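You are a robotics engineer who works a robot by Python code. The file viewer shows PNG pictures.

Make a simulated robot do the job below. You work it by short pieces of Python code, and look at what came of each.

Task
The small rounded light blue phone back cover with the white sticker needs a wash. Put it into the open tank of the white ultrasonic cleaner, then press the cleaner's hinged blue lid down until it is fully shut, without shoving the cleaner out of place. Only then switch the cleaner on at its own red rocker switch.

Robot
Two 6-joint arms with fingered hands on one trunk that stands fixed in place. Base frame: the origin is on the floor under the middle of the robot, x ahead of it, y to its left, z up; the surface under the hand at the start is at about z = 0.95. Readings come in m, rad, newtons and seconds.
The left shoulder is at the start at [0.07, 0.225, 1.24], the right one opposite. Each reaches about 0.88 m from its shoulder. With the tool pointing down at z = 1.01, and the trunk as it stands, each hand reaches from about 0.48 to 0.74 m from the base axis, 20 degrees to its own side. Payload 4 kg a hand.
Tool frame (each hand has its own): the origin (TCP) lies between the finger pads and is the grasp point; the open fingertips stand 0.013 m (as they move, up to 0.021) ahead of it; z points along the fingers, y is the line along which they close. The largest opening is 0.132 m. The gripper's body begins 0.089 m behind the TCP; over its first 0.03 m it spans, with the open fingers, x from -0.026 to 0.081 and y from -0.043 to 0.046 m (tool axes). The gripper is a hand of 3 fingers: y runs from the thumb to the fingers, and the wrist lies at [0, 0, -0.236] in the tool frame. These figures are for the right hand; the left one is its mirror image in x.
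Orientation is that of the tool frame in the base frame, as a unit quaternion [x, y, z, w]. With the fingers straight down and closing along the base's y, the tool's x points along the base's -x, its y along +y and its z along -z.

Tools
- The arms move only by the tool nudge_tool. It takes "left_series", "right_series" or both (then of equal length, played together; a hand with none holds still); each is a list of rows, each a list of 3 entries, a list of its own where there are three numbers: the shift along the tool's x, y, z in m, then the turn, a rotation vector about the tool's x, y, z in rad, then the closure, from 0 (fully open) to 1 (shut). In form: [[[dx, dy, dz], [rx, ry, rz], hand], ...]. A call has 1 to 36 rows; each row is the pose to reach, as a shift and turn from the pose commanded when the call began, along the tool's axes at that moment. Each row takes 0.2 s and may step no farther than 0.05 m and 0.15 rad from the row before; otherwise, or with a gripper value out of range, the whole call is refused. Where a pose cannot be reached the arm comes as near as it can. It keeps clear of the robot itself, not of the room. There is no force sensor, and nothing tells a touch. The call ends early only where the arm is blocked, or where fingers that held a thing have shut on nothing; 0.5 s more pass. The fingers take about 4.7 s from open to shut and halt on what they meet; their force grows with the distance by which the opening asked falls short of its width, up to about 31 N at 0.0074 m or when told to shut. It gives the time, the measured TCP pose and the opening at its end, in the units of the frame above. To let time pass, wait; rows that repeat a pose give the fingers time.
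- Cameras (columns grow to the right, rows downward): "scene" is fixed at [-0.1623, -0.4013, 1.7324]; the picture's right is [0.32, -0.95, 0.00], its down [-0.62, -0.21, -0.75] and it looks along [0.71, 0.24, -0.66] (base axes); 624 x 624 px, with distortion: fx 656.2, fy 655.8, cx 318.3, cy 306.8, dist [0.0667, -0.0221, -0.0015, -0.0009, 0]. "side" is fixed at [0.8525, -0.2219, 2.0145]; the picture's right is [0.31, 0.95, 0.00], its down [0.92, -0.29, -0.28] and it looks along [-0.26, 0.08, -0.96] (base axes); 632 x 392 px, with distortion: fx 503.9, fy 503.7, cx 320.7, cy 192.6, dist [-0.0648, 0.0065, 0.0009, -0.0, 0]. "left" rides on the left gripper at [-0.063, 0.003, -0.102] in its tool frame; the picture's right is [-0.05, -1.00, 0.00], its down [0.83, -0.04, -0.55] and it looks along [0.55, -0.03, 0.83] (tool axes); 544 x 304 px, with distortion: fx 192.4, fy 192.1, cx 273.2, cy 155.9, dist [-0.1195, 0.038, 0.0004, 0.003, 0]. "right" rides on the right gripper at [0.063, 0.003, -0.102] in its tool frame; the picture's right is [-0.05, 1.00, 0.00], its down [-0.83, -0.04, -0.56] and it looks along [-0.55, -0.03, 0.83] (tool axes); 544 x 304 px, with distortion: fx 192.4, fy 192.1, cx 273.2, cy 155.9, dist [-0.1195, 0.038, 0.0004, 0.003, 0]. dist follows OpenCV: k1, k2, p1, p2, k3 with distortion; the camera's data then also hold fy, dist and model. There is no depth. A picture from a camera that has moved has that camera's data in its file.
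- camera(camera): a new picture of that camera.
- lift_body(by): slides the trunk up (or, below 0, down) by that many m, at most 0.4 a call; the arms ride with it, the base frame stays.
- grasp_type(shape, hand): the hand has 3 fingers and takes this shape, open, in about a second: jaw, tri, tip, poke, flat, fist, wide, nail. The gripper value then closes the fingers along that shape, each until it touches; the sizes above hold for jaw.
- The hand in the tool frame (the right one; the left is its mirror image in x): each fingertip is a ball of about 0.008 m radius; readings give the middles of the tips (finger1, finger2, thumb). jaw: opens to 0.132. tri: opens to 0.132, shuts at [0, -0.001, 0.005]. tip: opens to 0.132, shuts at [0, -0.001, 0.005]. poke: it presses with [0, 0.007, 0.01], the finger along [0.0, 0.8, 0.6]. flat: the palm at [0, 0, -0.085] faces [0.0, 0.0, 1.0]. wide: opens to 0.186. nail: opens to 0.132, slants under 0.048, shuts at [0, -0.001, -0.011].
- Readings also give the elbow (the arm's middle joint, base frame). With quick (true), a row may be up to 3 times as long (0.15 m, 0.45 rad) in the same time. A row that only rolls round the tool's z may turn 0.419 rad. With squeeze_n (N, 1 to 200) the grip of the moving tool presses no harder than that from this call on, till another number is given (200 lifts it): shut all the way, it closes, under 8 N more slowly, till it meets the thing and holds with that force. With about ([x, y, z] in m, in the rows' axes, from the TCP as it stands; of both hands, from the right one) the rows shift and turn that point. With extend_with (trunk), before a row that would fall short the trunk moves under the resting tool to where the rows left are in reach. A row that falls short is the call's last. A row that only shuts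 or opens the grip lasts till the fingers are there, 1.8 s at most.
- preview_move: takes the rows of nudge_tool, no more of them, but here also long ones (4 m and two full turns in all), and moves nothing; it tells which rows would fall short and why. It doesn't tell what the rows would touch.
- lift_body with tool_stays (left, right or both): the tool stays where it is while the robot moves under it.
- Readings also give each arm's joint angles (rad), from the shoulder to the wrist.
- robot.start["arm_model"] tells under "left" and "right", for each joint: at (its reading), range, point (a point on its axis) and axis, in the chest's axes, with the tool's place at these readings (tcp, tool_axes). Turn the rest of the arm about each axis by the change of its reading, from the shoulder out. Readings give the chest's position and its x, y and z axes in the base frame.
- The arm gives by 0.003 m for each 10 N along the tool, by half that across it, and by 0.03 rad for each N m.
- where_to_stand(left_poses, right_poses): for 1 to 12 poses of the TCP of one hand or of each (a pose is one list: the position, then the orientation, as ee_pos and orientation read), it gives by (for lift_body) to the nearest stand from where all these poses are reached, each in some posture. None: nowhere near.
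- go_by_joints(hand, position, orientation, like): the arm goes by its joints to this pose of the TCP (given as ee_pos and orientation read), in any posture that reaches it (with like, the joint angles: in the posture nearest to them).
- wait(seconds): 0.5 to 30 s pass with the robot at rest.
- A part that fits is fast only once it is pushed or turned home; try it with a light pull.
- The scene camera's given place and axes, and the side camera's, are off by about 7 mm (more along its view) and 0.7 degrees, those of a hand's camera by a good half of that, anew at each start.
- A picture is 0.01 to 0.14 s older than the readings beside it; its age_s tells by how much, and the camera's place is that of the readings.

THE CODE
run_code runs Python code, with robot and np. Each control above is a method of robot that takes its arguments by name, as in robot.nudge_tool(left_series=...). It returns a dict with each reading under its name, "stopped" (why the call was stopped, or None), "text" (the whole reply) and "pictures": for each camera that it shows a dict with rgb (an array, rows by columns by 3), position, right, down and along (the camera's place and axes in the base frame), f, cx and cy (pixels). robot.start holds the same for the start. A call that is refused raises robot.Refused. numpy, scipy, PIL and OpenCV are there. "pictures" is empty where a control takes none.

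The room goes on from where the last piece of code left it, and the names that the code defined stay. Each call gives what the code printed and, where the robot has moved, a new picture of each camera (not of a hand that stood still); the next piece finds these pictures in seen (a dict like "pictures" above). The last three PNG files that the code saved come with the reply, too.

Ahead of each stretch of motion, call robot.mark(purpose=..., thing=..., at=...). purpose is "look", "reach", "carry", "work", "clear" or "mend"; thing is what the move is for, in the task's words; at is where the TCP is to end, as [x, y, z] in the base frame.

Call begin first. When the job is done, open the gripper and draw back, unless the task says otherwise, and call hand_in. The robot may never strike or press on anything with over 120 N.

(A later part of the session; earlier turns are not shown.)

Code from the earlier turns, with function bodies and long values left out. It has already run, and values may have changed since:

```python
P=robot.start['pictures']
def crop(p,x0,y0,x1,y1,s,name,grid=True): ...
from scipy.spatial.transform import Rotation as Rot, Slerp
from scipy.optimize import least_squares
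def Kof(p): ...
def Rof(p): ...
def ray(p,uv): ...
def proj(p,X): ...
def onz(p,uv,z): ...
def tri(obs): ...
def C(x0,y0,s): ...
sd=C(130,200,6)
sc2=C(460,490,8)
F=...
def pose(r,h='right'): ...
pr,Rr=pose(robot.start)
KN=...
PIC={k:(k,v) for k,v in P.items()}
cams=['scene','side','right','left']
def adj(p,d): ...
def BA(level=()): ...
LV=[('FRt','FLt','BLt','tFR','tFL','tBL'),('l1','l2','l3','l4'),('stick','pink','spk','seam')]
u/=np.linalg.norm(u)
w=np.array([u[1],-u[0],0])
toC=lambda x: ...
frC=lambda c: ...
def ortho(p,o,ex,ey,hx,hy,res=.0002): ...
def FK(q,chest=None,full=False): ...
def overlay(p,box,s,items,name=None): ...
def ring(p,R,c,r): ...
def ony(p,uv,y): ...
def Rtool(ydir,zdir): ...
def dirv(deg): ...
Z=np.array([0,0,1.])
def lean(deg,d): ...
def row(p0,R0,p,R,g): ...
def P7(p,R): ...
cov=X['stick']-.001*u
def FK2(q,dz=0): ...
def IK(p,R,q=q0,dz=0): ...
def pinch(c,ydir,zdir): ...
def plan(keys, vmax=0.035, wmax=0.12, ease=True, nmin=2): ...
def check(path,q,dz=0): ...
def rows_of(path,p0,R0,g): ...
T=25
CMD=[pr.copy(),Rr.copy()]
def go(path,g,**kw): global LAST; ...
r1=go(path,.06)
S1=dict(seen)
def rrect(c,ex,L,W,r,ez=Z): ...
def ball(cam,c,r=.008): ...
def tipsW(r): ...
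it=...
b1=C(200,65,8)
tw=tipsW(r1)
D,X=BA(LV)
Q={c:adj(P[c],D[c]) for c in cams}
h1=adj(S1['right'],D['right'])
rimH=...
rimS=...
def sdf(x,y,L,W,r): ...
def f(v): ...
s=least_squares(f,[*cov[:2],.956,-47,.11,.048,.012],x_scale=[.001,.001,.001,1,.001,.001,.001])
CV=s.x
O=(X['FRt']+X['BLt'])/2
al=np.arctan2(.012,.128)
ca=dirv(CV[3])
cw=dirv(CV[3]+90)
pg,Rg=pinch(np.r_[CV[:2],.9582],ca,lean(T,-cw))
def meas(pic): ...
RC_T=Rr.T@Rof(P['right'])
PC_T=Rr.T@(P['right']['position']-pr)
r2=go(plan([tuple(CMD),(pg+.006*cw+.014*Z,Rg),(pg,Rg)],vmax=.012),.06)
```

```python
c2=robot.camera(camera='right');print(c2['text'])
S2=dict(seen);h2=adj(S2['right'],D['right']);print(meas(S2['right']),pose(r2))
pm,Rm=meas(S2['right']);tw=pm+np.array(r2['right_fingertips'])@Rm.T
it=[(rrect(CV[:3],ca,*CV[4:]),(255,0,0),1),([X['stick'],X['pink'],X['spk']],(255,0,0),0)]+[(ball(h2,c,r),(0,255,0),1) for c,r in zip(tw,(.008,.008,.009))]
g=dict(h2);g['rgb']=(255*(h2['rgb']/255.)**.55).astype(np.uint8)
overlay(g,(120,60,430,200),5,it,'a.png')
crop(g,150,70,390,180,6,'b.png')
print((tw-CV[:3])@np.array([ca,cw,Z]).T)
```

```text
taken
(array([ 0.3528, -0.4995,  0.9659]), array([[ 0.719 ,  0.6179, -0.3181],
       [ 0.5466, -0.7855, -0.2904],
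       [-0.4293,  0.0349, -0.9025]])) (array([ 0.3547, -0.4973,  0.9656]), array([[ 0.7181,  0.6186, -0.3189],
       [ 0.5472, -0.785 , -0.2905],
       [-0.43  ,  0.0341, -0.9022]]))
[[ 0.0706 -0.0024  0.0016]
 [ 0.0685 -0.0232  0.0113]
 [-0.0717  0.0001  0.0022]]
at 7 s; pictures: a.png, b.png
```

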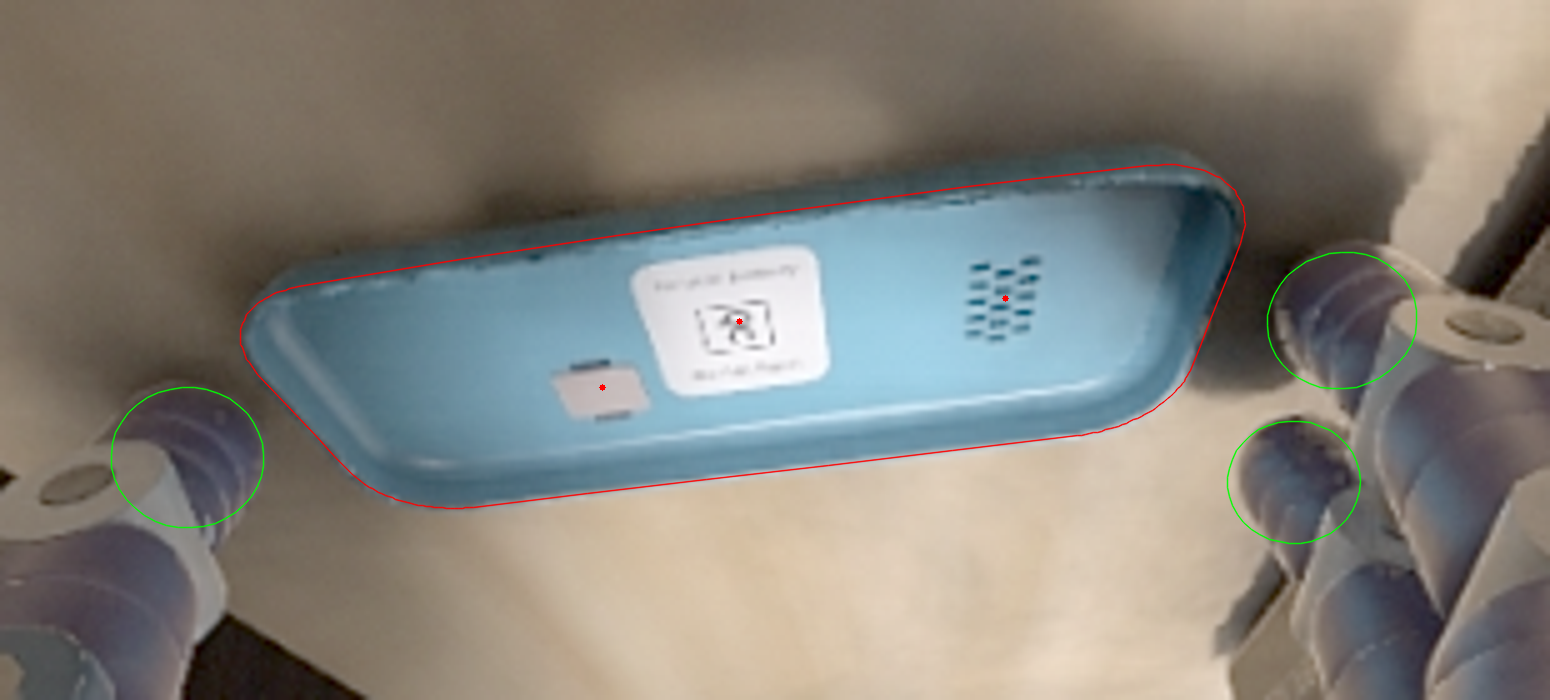

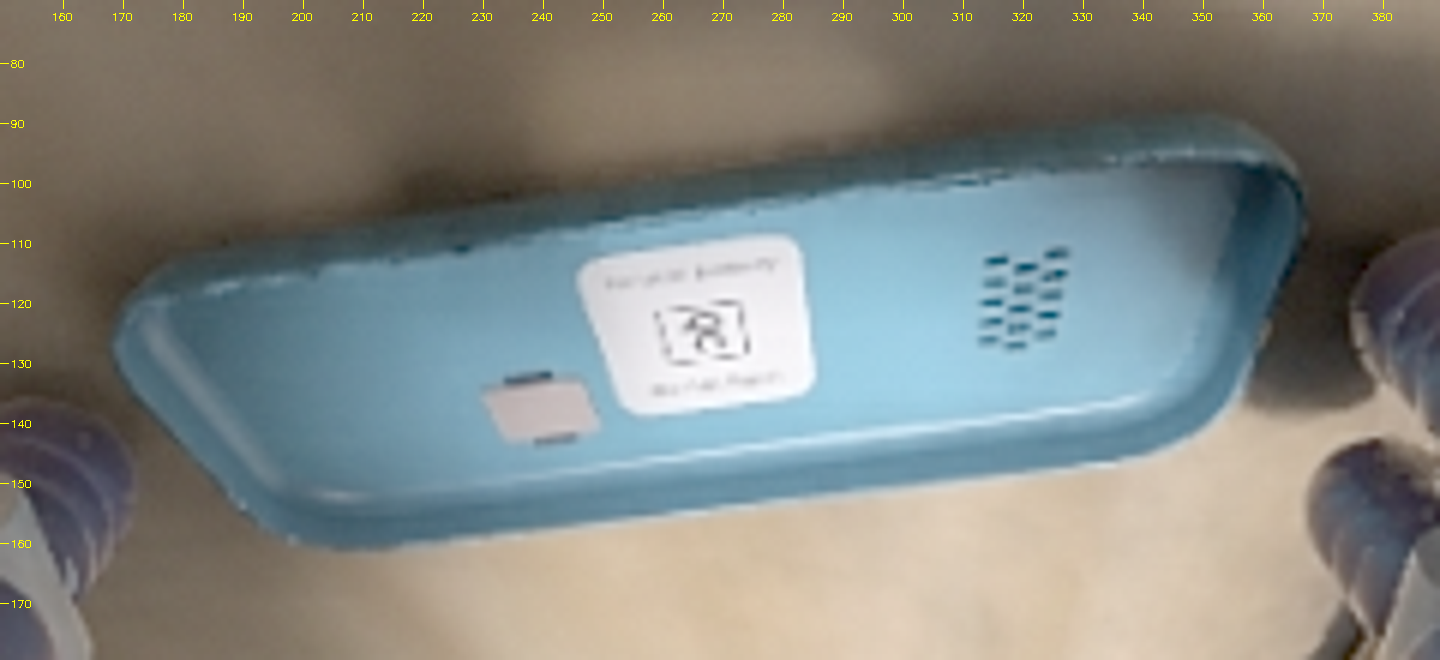

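```python
G=.20
r3=go([tuple(CMD)],G,squeeze_n=7)
c=robot.camera(camera='right')['pictures']['right']
def bright(p,gm=.6):
    g=dict(p);g['rgb']=(255*(p['rgb']/255.)**gm).astype(np.uint8);return g
crop(bright(c),120,60,430,200,5,'a.png')
```

```text
stopped None t 8.6 gap 0.1067
pos [ 0.3549 -0.498   0.9669] err [0.0013 0.0001 0.0018] rot err [-0.004   0.0106 -0.0043]
q [2.745, 1.189, 0.0, 1.993, -1.524, -1.47, 1.407] chest [0.0221, 0.0003, 1.2403] [0.0184, 0.0009, 0.9998]
tips [[0.0124, 0.0618, 0.0044], [-0.0134, 0.0551, 0.0066], [0.0, -0.0625, 0.0052]]
tips C [[-0.1009 -0.321   0.9598]
 [-0.1112 -0.3441  0.9687]
 [-0.2257 -0.3156  0.96  ]]
at 9 s; pictures: scene, right, side, a.png
```

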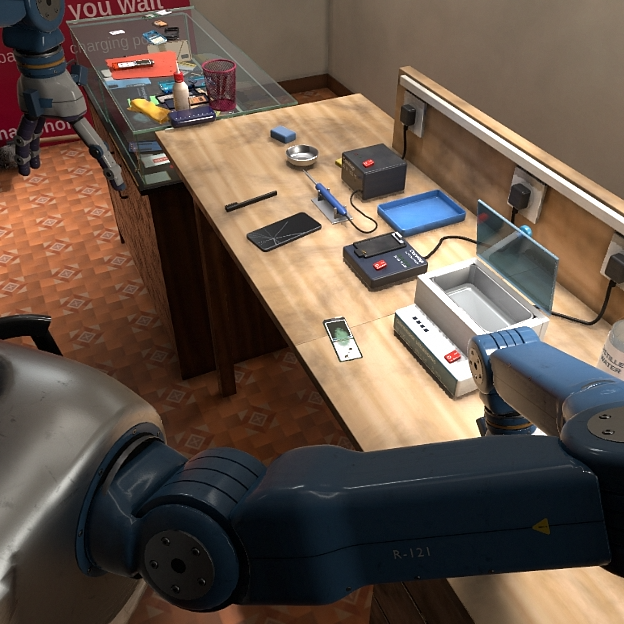

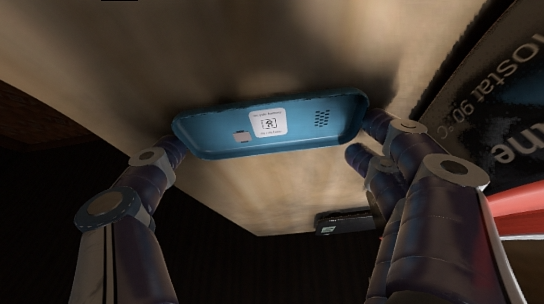

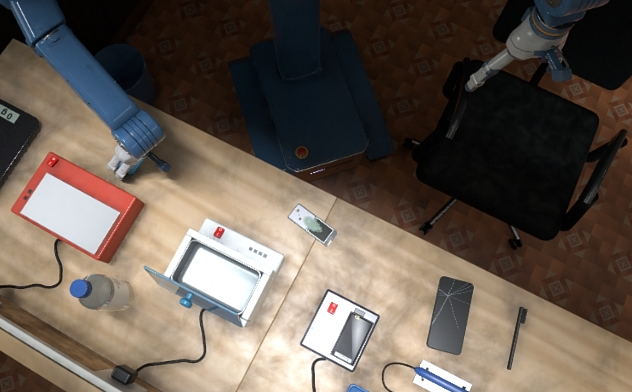

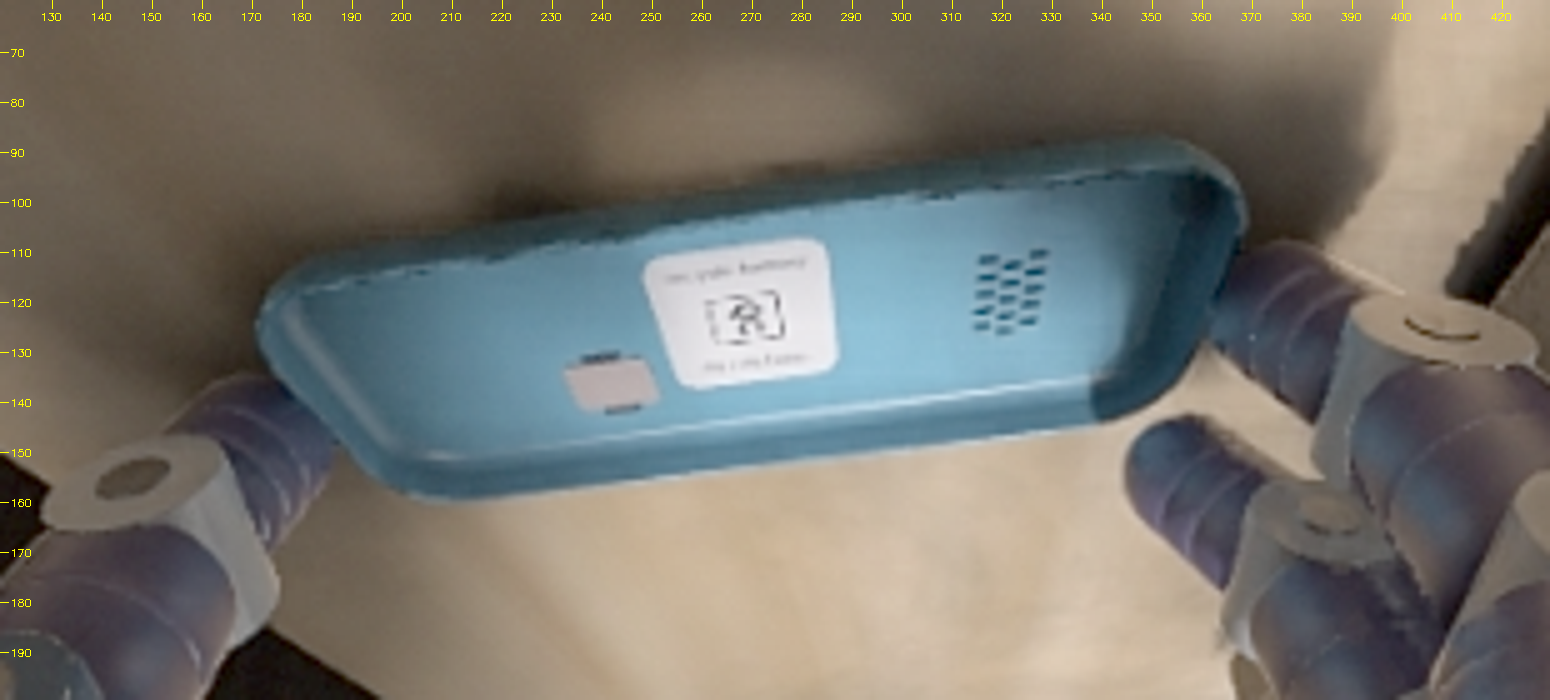

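```python
S3=dict(seen)
robot.mark(purpose='carry',thing='light blue phone back cover',at=list(map(float,frC([0,0,1.025]))))
p0=CMD[0].copy()
path=[(p0+d*(Z+k*cw),Rg) for d,k in [(.003,.0),(.009,.25),(.017,.45),(.027,.55),(.036,.6),(.04,.62)]]
r4=go(path,G)
c=robot.camera(camera='right')['pictures']['right']
crop(bright(c),60,60,510,260,3,'a.png')
```

```text
stopped None t 10.2 gap 0.1018
pos [ 0.3727 -0.4812  1.0045] err [ 0.0011 -0.0002 -0.0006] rot err [-0.0006  0.0036  0.0001]
q [2.756, 1.0, 0.0, 1.984, -1.347, -1.398, 1.382] chest [0.0235, 0.0, 1.2397] [0.0192, 0.0001, 0.9998]
tips [[0.0124, 0.0618, 0.0044], [-0.0123, 0.0563, 0.0057], [0.0001, -0.0645, 0.0039]]
tips C [[-0.0998 -0.2962  0.9976]
 [-0.1086 -0.3182  1.0067]
 [-0.2265 -0.2904  0.9985]]
at 10 s; pictures: scene, right, side, a.png
```

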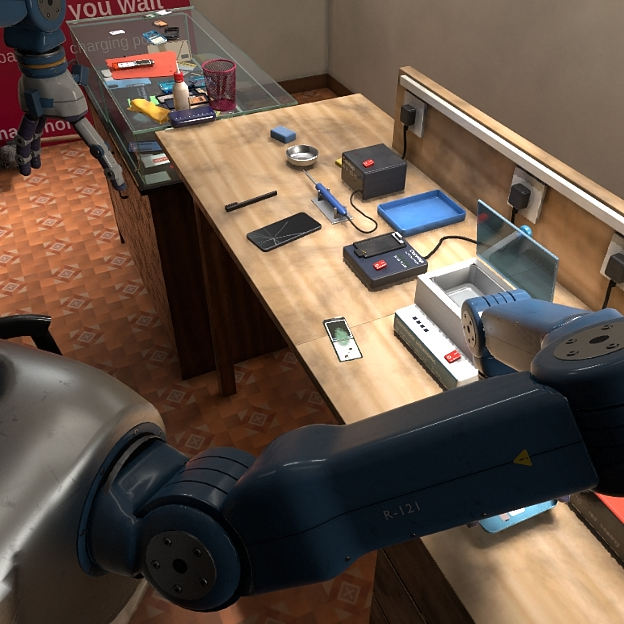

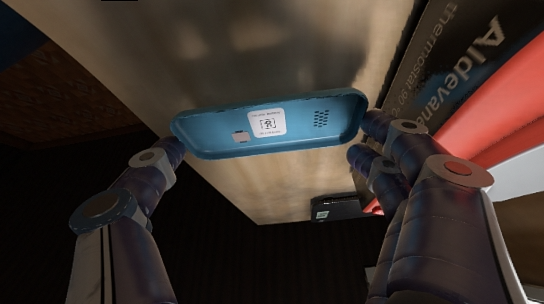

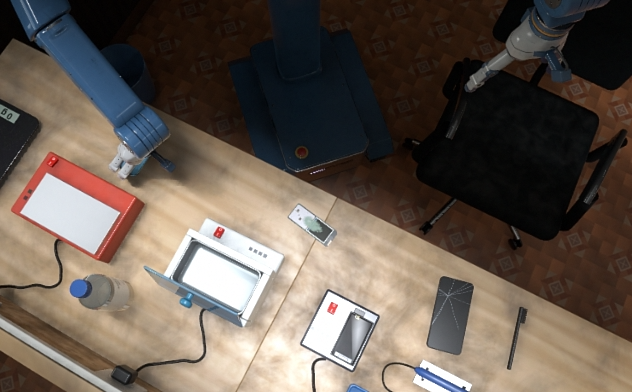

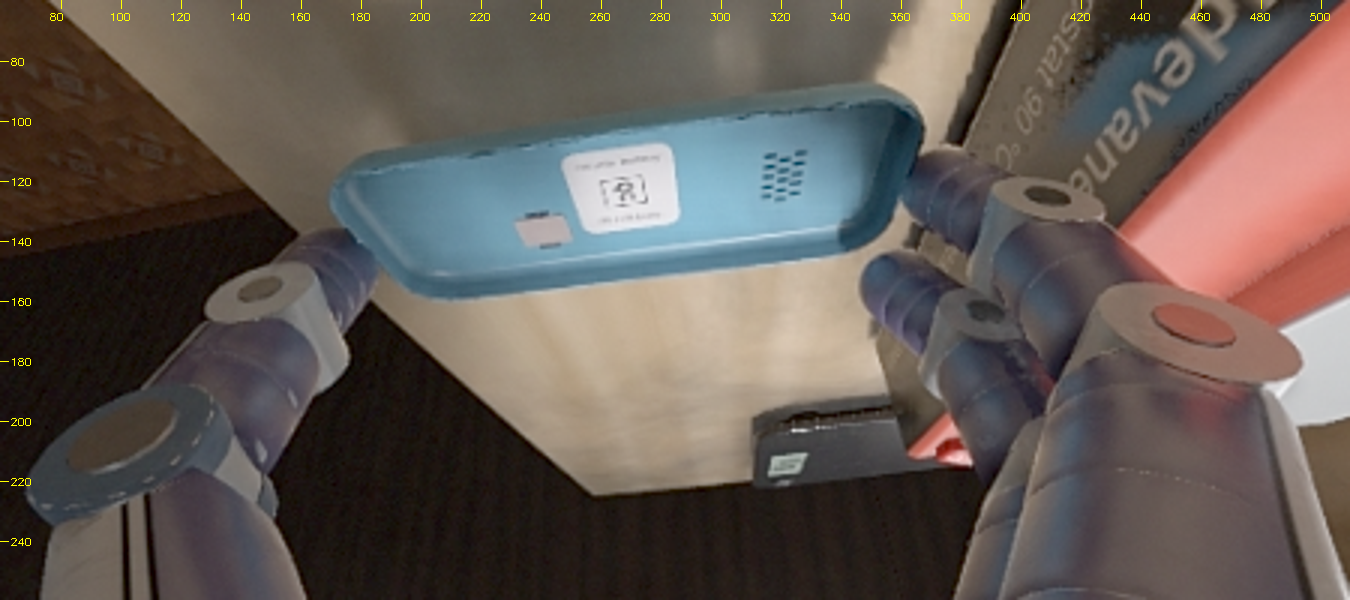

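```python
S4=dict(seen)
pt,Rt=pinch(frC([0,0,1.074]),u,lean(T,w))
sl=Slerp([0,1],Rot.from_matrix([Rg,Rt]))
keys=[tuple(CMD),(frC([-.135,-.19,1.075]),sl(.3).as_matrix()),(frC([-.065,-.055,1.102]),sl(.8).as_matrix()),(pt,Rt)]
path=plan(keys,vmax=.028,wmax=.11)
check(path,r4['right_joint angles'])
pv=robot.preview_move(right_series=rows_of(path,*CMD,G))['text'];print(pv)
if pv.startswith('every row'):
    r5=go(path,G)
```

```text
[-0.162 -0.29   1.011] [ 2.76  0.96  1.99 -1.32 -1.37  1.35] 0.0
[-0.159 -0.274  1.024] [ 2.74  0.84  1.98 -1.25 -1.31  1.29] 0.0
[-0.154 -0.251  1.041] [ 2.73  0.71  1.97 -1.16 -1.23  1.18] 0.0
[-0.148 -0.229  1.056] [ 2.72  0.59  1.95 -1.08 -1.17  1.07] 0.0
[-0.142 -0.208  1.068] [ 2.71  0.5   1.92 -1.01 -1.12  0.96] 0.0
[-0.134 -0.188  1.076] [ 2.69  0.42  1.89 -0.96 -1.08  0.85] 0.0
[-0.127 -0.169  1.081] [ 2.68  0.36  1.87 -0.92 -1.03  0.74] 0.0
[-0.12  -0.151  1.086] [ 2.67  0.31  1.84 -0.89 -0.99  0.64] 0.0
[-0.114 -0.133  1.091] [ 2.66  0.27  1.82 -0.86 -0.95  0.53] 0.0
[-0.106 -0.115  1.095] [ 2.65  0.23  1.79 -0.83 -0.91  0.43] 0.0
[-0.098 -0.098  1.098] [ 2.63  0.21  1.76 -0.81 -0.88  0.32] 0.0
[-0.087 -0.081  1.1  ] [ 2.62  0.19  1.72 -0.79 -0.85  0.2 ] 0.0
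[-0.075 -0.065  1.102] [ 2.59  0.18  1.67 -0.77 -0.81  0.08] 0.0
[-0.06  -0.05   1.102] [ 2.56  0.19  1.61 -0.74 -0.79 -0.04] 0.0
[-0.041 -0.034  1.098] [ 2.51  0.19  1.53 -0.71 -0.76 -0.18] 0.0
[-0.02  -0.017  1.09 ] [ 2.44  0.2   1.44 -0.66 -0.74 -0.32] 0.0
[-0.005 -0.006  1.084] [ 2.39  0.2   1.36 -0.62 -0.73 -0.43] 0.0
[ 0.003 -0.001  1.081] [ 2.36  0.21  1.31 -0.59 -0.72 -0.49] 0.0
every row is in reach
right fingertips at the last pose, as now bent (base frame): [[0.739, -0.335, 1.073], [0.749, -0.355, 1.082], [0.652, -0.425, 1.074]]
stopped None t 14.3 gap 0.1018
pos [ 0.6976 -0.3835  1.0798] err [-0.0005 -0.0009 -0.0011] rot err [-0.0002  0.0031  0.0021]
q [2.36, 0.206, 0.0, 1.318, -0.597, -0.726, -0.49] chest [0.0235, 0.0, 1.2397] [0.0191, 0.0001, 0.9998]
tips [[0.0124, 0.0618, 0.0044], [-0.0123, 0.0563, 0.0057], [0.0001, -0.0645, 0.0039]]
tips C [[-0.0006  0.0611  1.0729]
 [ 0.0218  0.0534  1.0819]
 [-0.0002 -0.0658  1.0738]]
at 14 s; pictures: scene, right, side
```

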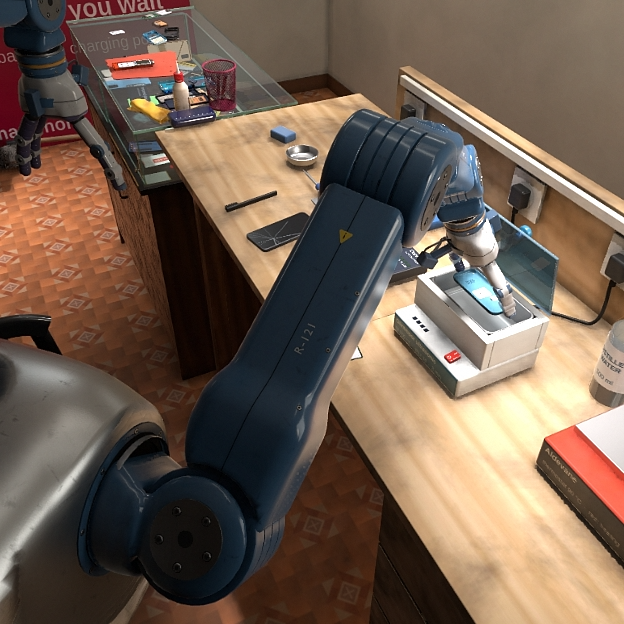

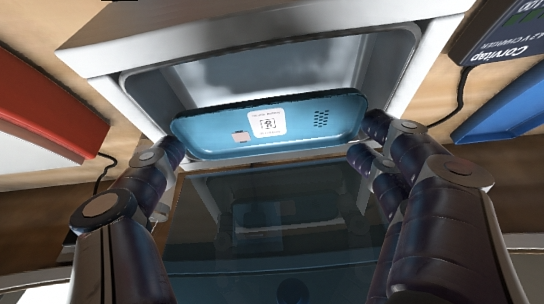

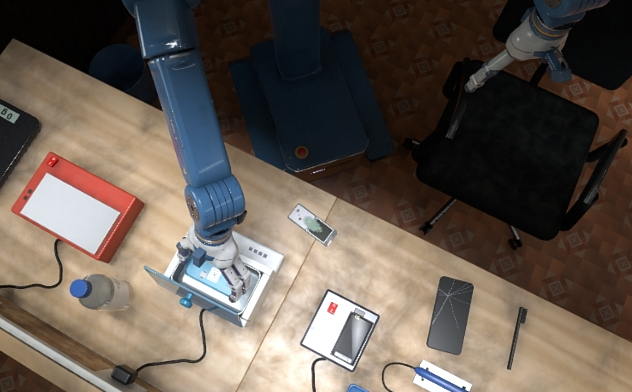

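```python
S5=dict(seen);h5=adj(S5['right'],D['right'])
pm,Rm=meas(S5['right']);tw=pm+np.array(r5['right_fingertips'])@Rm.T;print(toC(tw))
it=[(rrect(frC([0,0,1.054]),u,.150,.085,.011),(255,0,0),1),(rrect(frC([0,0,1.054]),u,.184,.119,.0001),(255,0,0),1),([X['tFR'],X['tFL'],X['tBL']],(255,0,0),0),(rrect(frC([0,0,1.008]),u,.134,.072,.003),(255,255,0),1)]
bl=lambda h:[(ball(h,c,r),(0,255,0),1) for c,r in zip(tw,(.008,.008,.009))]
overlay(bright(h5,.8),(40,0,510,250),3,it+bl(h5),'a.png')
q5=adj(S5['scene'],D['scene']);overlay(q5,(410,230,555,350),9,it[:3]+bl(q5),'b.png')
q5s=adj(S5['side'],D['side']);overlay(q5s,(160,220,285,330),10,it[:3]+bl(q5s),'c.png');
```

```text
[[ 0.0008  0.0616  1.0735]
 [ 0.0232  0.0538  1.0824]
 [ 0.0009 -0.0653  1.0744]]
at 14 s; pictures: a.png, b.png, c.png
```

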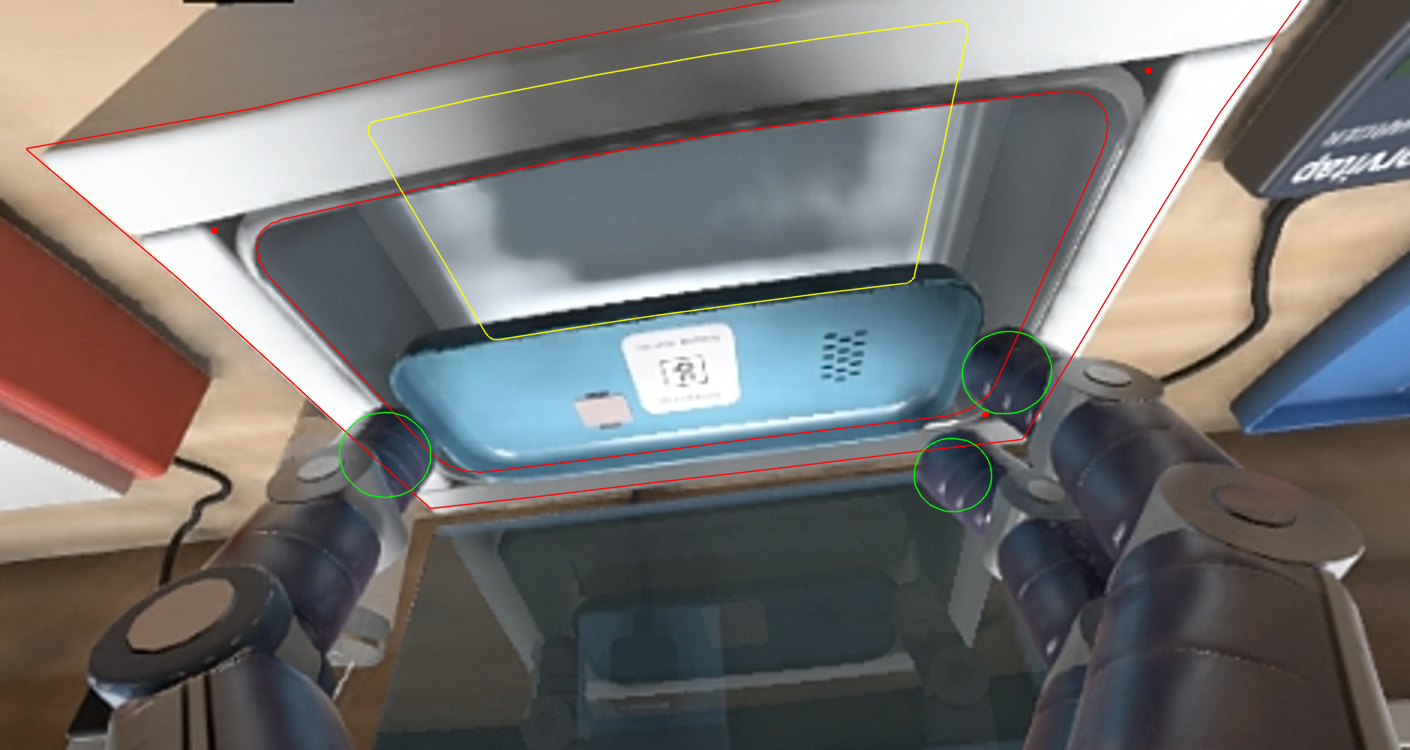

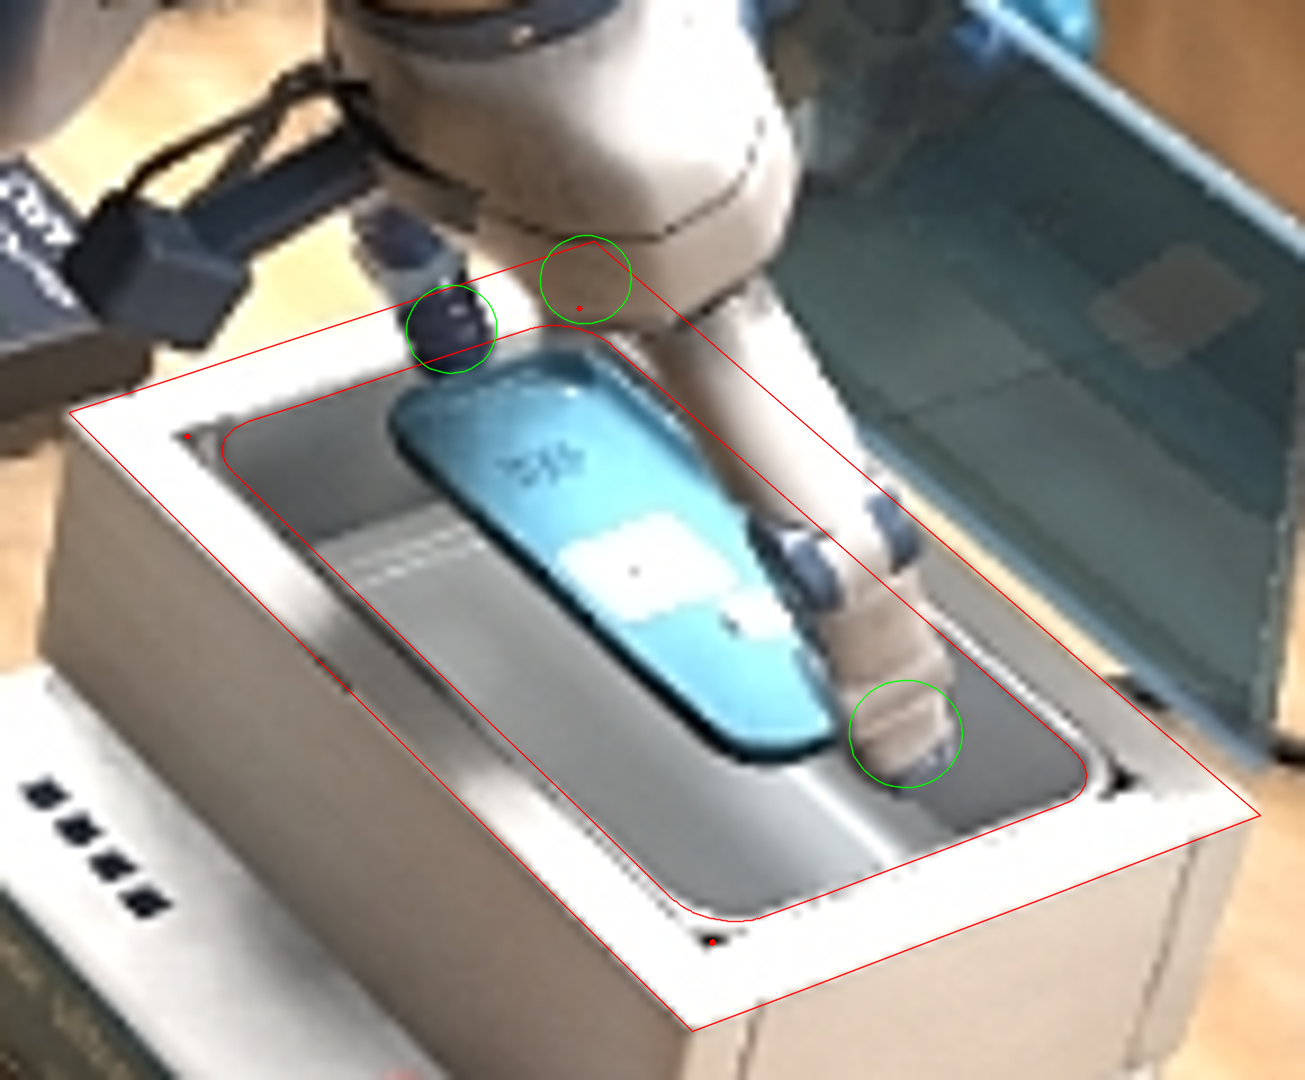

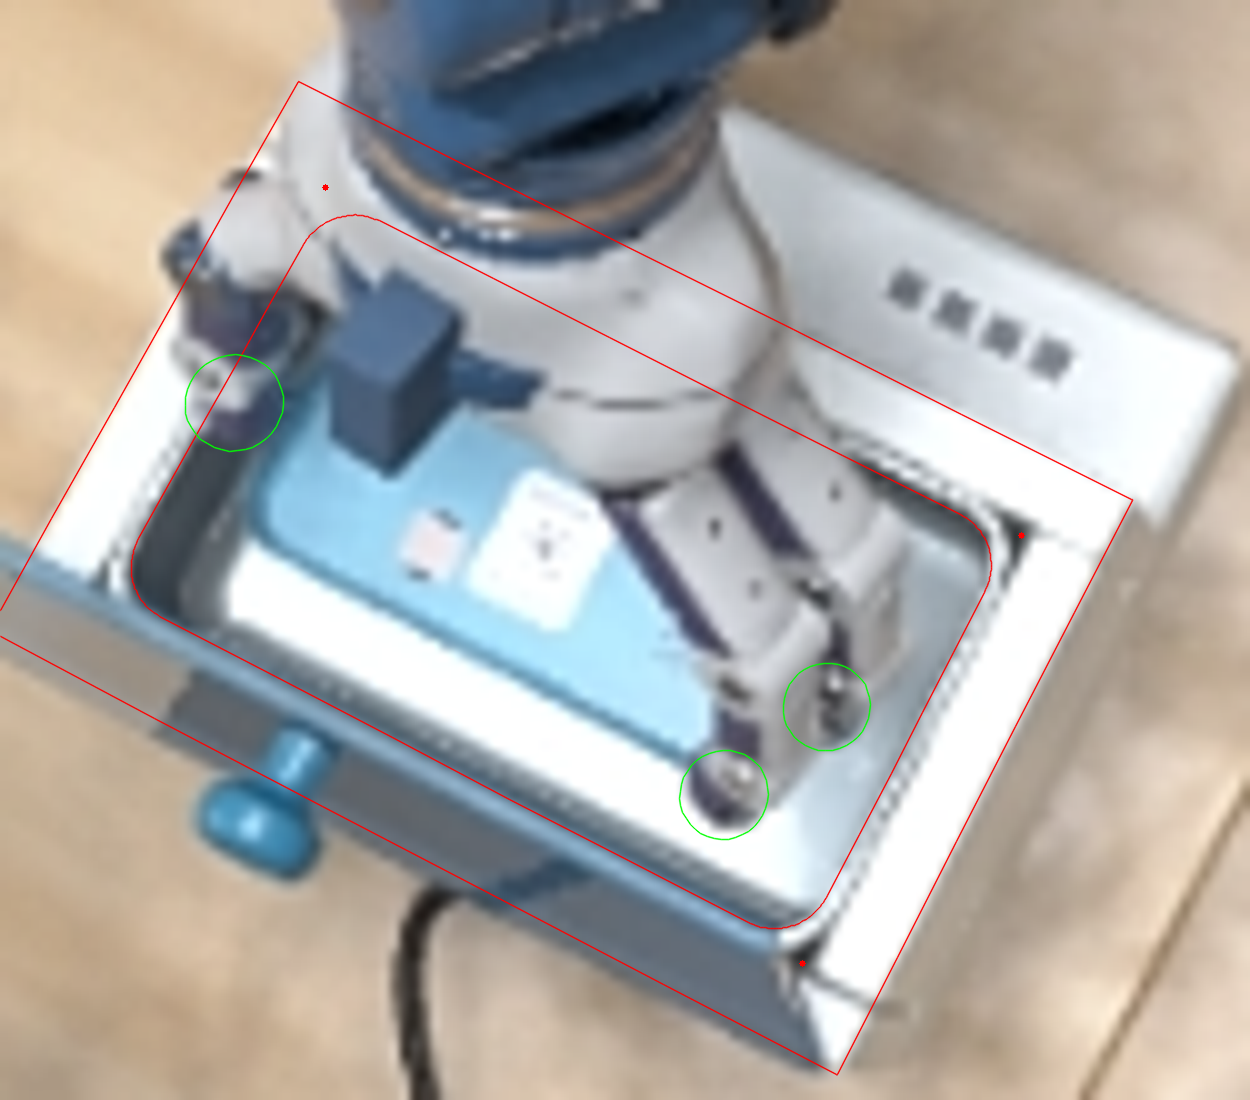

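```python
a5=C(40,0,3)
def ontoolx(h,uv,x):
    o,d=ray(h,uv);ot=(o-pm)@Rm;dt=d@Rm;pt_=ot+dt*(x-ot[0])/dt[0];return pt_,toC(pm+Rm@pt_)
for nm,uv,xs in [('thumb DIP c',(318,468),(.008,.010)),('thumb DIP o',(267,492),(.008,.010)),('thumb PIP c',(181,611),(.011,.013)),('thumb PIP o',(90,665),(.011,.013)),
 ('f1 DIP c',(1108,375),(.019,.021)),('f1 DIP o',(1163,388),(.019,.021)),('f1 PIP c',(1257,504),(.020,.022)),('f1 PIP o',(1364,548),(.020,.022))]:
    for x in xs:print(nm,*ontoolx(h5,a5(*uv),x))
# tank walls at rim, from hand picture
for uv in[(262,268),(300,320),(350,380),(1118,130),(1075,230),(1040,310),(500,172),(900,108)]:print('rim',toC(onz(h5,a5(*uv),1.053)))
# floor edge (bright line on the left wall) in hand and scene pictures, at trial heights
b5=C(410,230,9)
for z in(1.0,1.004,1.008,1.012):
    print(z,toC(onz(h5,a5(945,180),z))[1],toC(onz(h5,a5(958,180),z))[1],toC(onz(q5,b5(430,565),z))[1],toC(onz(q5,b5(410,552),z))[1],'| right',toC(onz(h5,a5(445,255),z))[1],toC(onz(Q['side'],sd(360,385),z))[1])
```

```text
thumb DIP c [ 0.008  -0.0672 -0.0128] [-0.0135 -0.0672  1.0862]
thumb DIP c [ 0.01   -0.0644 -0.016 ] [-0.0164 -0.0643  1.0884]
thumb DIP o [ 0.008  -0.073  -0.0199] [-0.017  -0.073   1.0924]
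thumb DIP o [ 0.01   -0.07   -0.0228] [-0.0198 -0.0698  1.0943]
thumb PIP c [ 0.011  -0.0636 -0.0501] [-0.0315 -0.0633  1.1189]
thumb PIP c [ 0.013  -0.0608 -0.0519] [-0.0339 -0.0603  1.1199]
thumb PIP o [ 0.011  -0.0685 -0.058 ] [-0.0353 -0.0681  1.126 ]
thumb PIP o [ 0.013  -0.0655 -0.0596] [-0.0375 -0.065   1.1266]
f1 DIP c [ 0.019   0.0708 -0.0116] [-0.0111  0.0712  1.0856]
f1 DIP c [ 0.021   0.0675 -0.0157] [-0.0149  0.0681  1.0883]
f1 DIP o [ 0.019   0.077  -0.0168] [-0.0127  0.0773  1.0906]
f1 DIP o [ 0.021   0.0734 -0.0207] [-0.0165  0.074   1.0931]
f1 PIP c [ 0.02   0.066 -0.048] [-0.0277  0.0666  1.118 ]
f1 PIP c [ 0.022   0.0629 -0.0504] [-0.0307  0.0637  1.1192]
f1 PIP o [ 0.02    0.0705 -0.0557] [-0.0305  0.0711  1.1252]
f1 PIP o [ 0.022   0.0672 -0.0577] [-0.0334  0.068   1.126 ]
rim [-0.0337 -0.0758  1.053 ]
rim [-0.0204 -0.0777  1.053 ]
rim [-0.0011 -0.0791  1.053 ]
rim [-0.0345  0.077   1.053 ]
rim [-0.0148  0.0778  1.053 ]
rim [0.0064 0.0784 1.053 ]
rim [-0.042  -0.0242  1.053 ]
rim [-0.0422  0.0395  1.053 ]
1.0 0.07325200788603416 0.07696986347442351 0.07620010750191263 0.08119014754066593 | right -0.06991725092365784 -0.07188960158042901
1.004 0.07144642792984209 0.07505976719716172 0.07246395988300851 0.07742655407288764 | right -0.06769805803288834 -0.07073497846306592
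1.008 0.06964084797365008 0.07314967091989981 0.06872781226410433 0.07366296060510917 | right -0.06547886514211881 -0.06958035534570275
1.012 0.067835268017458 0.07123957464263803 0.0649916646452002 0.06989936713733087 | right -0.0632596722513493 -0.06842573222833967
at 14 s; pictures: none, as the robot has not moved
```

```python
p0=CMD[0].copy();sh=.0015*w-.0008*u
path=[(p0+sh*k-d*Z,Rt) for k,d in [(.5,.003),(1,.009),(1,.016),(1,.023),(1,.030),(1,.037),(1,.044),(1,.050),(1,.053)]]
r6=go(path,G)
def snap():
    return {c:robot.camera(camera=c)['pictures'][c] for c in('scene','side','right')}
S6=snap();h6=adj(S6['right'],D['right']);pm,Rm=meas(S6['right']);tw=pm+np.array(r6['right_fingertips'])@Rm.T;print(toC(tw))
overlay(bright(h6,.8),(40,0,510,304),3,it+bl(h6),'a.png')
q=adj(S6['scene'],D['scene']);overlay(q,(410,230,555,350),9,it[:3],'b.png')
q=adj(S6['side'],D['side']);overlay(q,(160,220,285,330),10,it[:3],'c.png');
```

```text
stopped None t 16.5 gap 0.1018
pos [ 0.6982 -0.3858  1.028 ] err [-0.0005 -0.0016  0.0001] rot err [0.0002 0.003  0.0004]
q [2.267, 0.211, 0.0, 1.332, -0.651, -0.63, -0.421] chest [0.0236, 0.0, 1.2397] [0.0192, 0.0001, 0.9998]
tips [[0.0124, 0.0618, 0.0044], [-0.0123, 0.0563, 0.0057], [0.0001, -0.0645, 0.0039]]
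tips C [[ 0.0015  0.0599  1.0211]
 [ 0.0239  0.0521  1.0301]
 [ 0.0017 -0.067   1.022 ]]
[[ 0.0008  0.0605  1.0205]
 [ 0.0232  0.0527  1.0294]
 [ 0.0009 -0.0664  1.0212]]
at 16 s; pictures: scene, right, side, a.png, b.png, c.png
```

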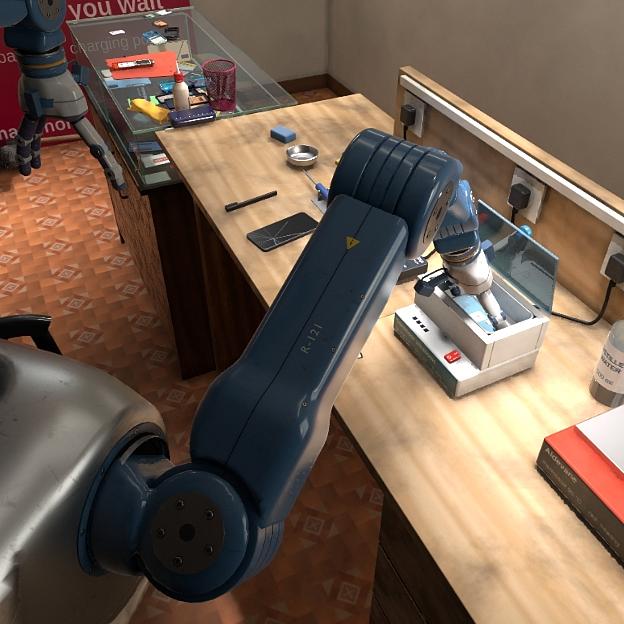

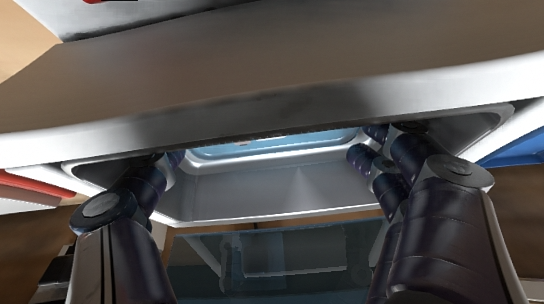

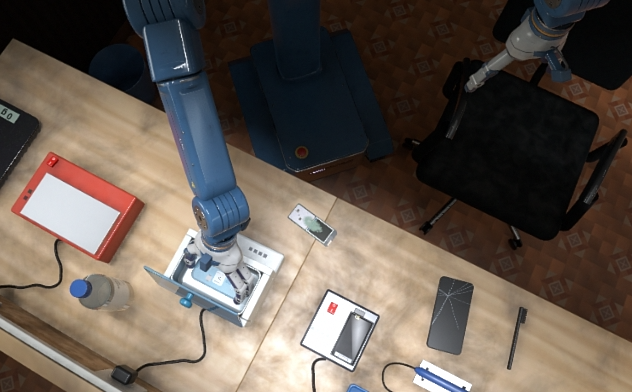

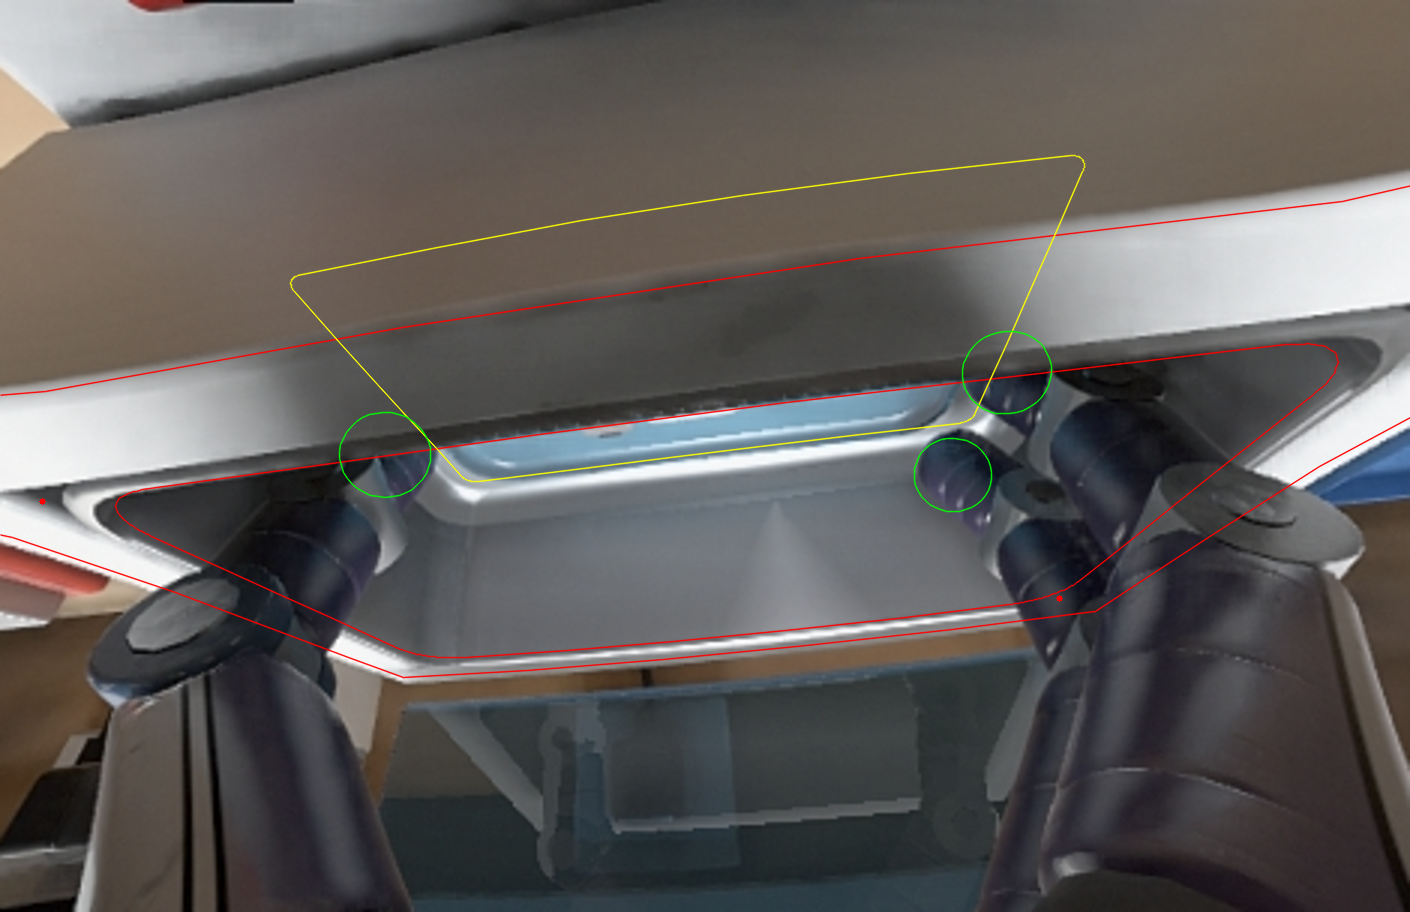

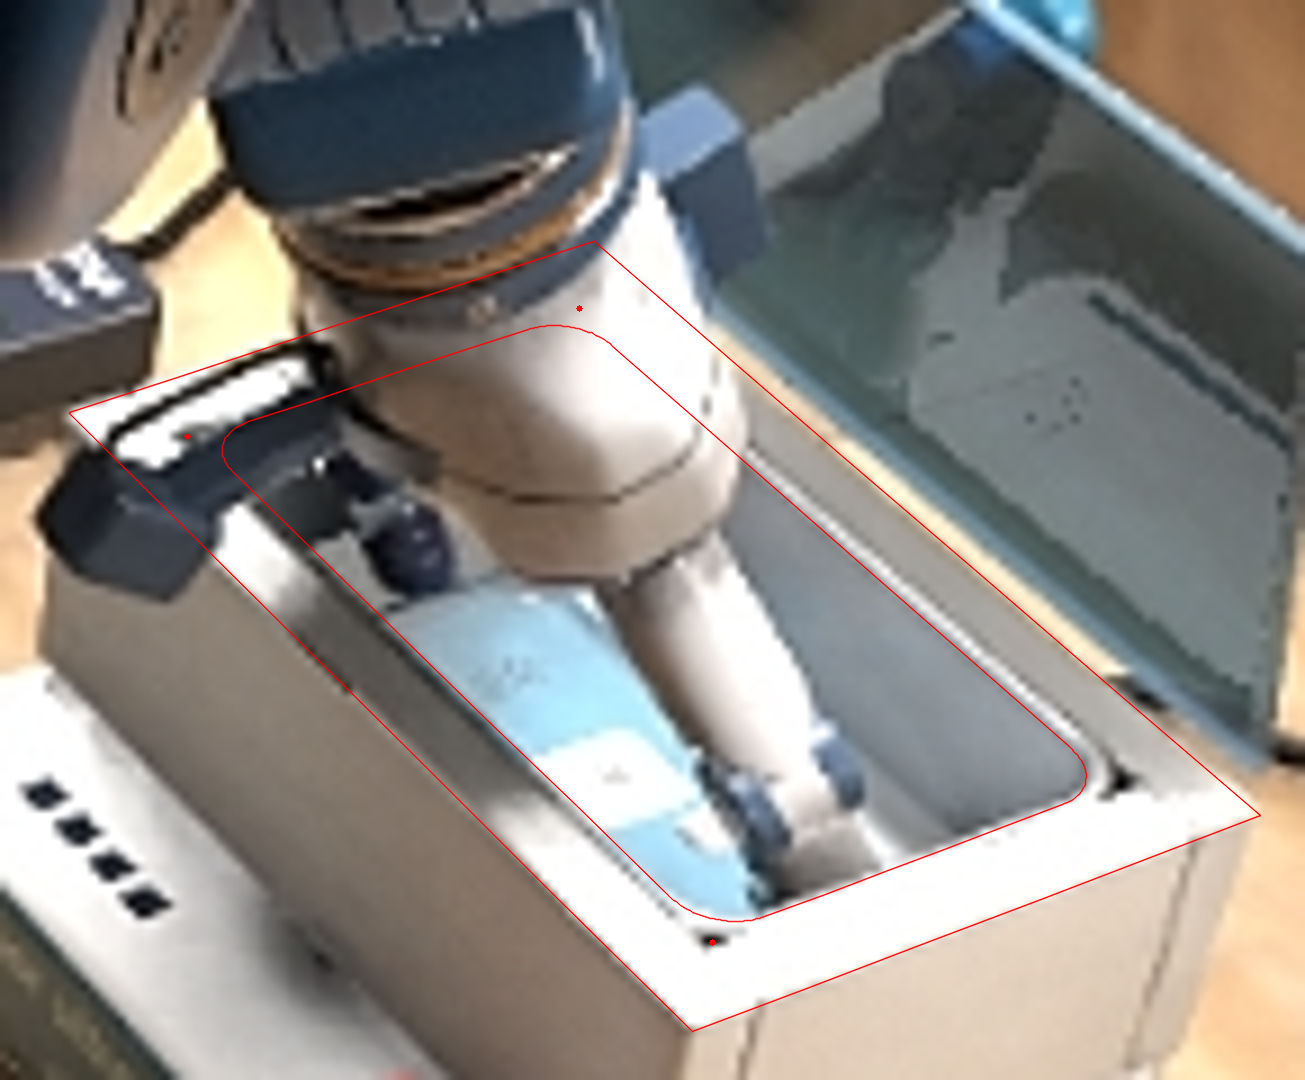

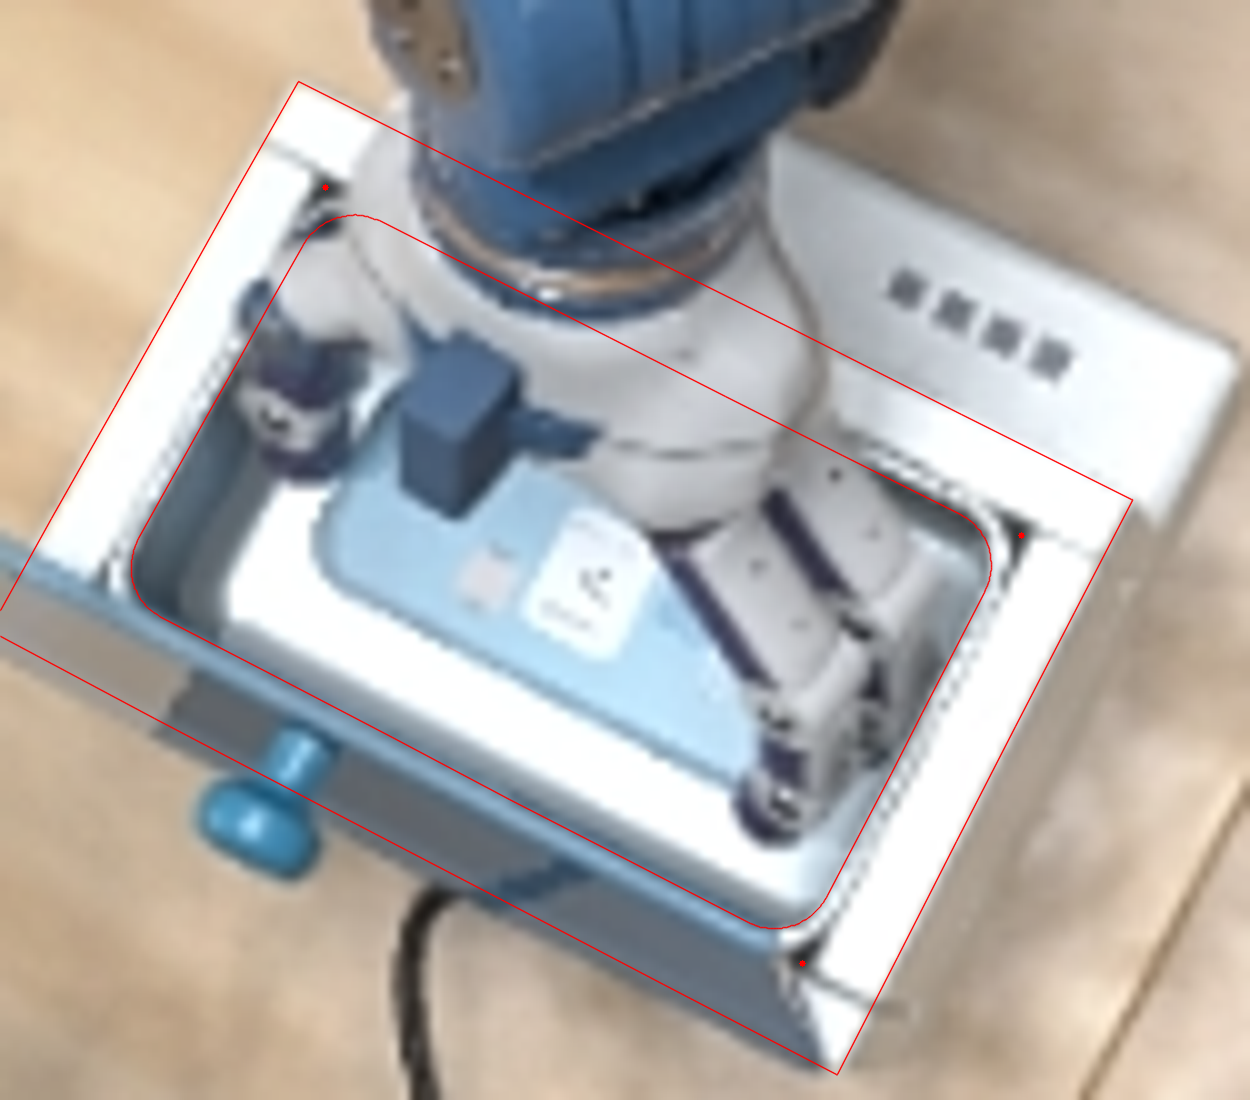

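```python
p0=CMD[0].copy()
r7=go([(p0-.004*Z+.0005*u,Rt),(p0-.0065*Z+.0007*u,Rt)],G)
robot.mark(purpose='clear',thing='light blue phone back cover',at=list(map(float,CMD[0]+.06*Z)))
G2=.135
r7=go([tuple(CMD)],G2)
S7=snap();h7=adj(S7['right'],D['right']);pm,Rm=meas(S7['right']);tw=pm+np.array(r7['right_fingertips'])@Rm.T;print(toC(tw))
overlay(bright(h7,.8),(40,0,510,304),3,it[:3],'a.png')
q=adj(S7['scene'],D['scene']);overlay(q,(410,230,555,350),7,it[:3],'b.png')
q=adj(S7['side'],D['side']);overlay(q,(160,220,285,330),8,it[:3],'c.png');
```

```text
stopped None t 17.1 gap 0.1018
pos [ 0.6988 -0.384   1.0211] err [-0.0003 -0.0003 -0.0003] rot err [-0.0002  0.0031  0.0021]
q [2.253, 0.211, 0.0, 1.328, -0.654, -0.621, -0.415] chest [0.0238, -0.0001, 1.2397] [0.0194, 0.0, 0.9998]
tips [[0.0124, 0.0618, 0.0044], [-0.0123, 0.0563, 0.0057], [0.0001, -0.0645, 0.0039]]
tips C [[ 0.0006  0.0616  1.0142]
 [ 0.023   0.0539  1.0232]
 [ 0.001  -0.0653  1.0151]]
stopped None t 18.4 gap 0.1131
pos [ 0.6995 -0.384   1.02  ] err [ 0.0004 -0.0003 -0.0014] rot err [0.002  0.0022 0.0008]
q [2.253, 0.211, 0.0, 1.326, -0.651, -0.62, -0.419] chest [0.0238, 0.0, 1.2397] [0.0194, 0.0001, 0.9998]
tips [[0.0115, 0.0629, 0.0055], [-0.0115, 0.0639, 0.0061], [0.0003, -0.0641, 0.0042]]
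tips C [[ 0.0025  0.0631  1.0127]
 [ 0.0236  0.062   1.0218]
 [ 0.0014 -0.0644  1.0136]]
[[ 0.0029  0.0632  1.0143]
 [ 0.024   0.0621  1.0234]
 [ 0.0018 -0.0643  1.0151]]
at 18 s; pictures: scene, right, side, a.png, b.png, c.png
```

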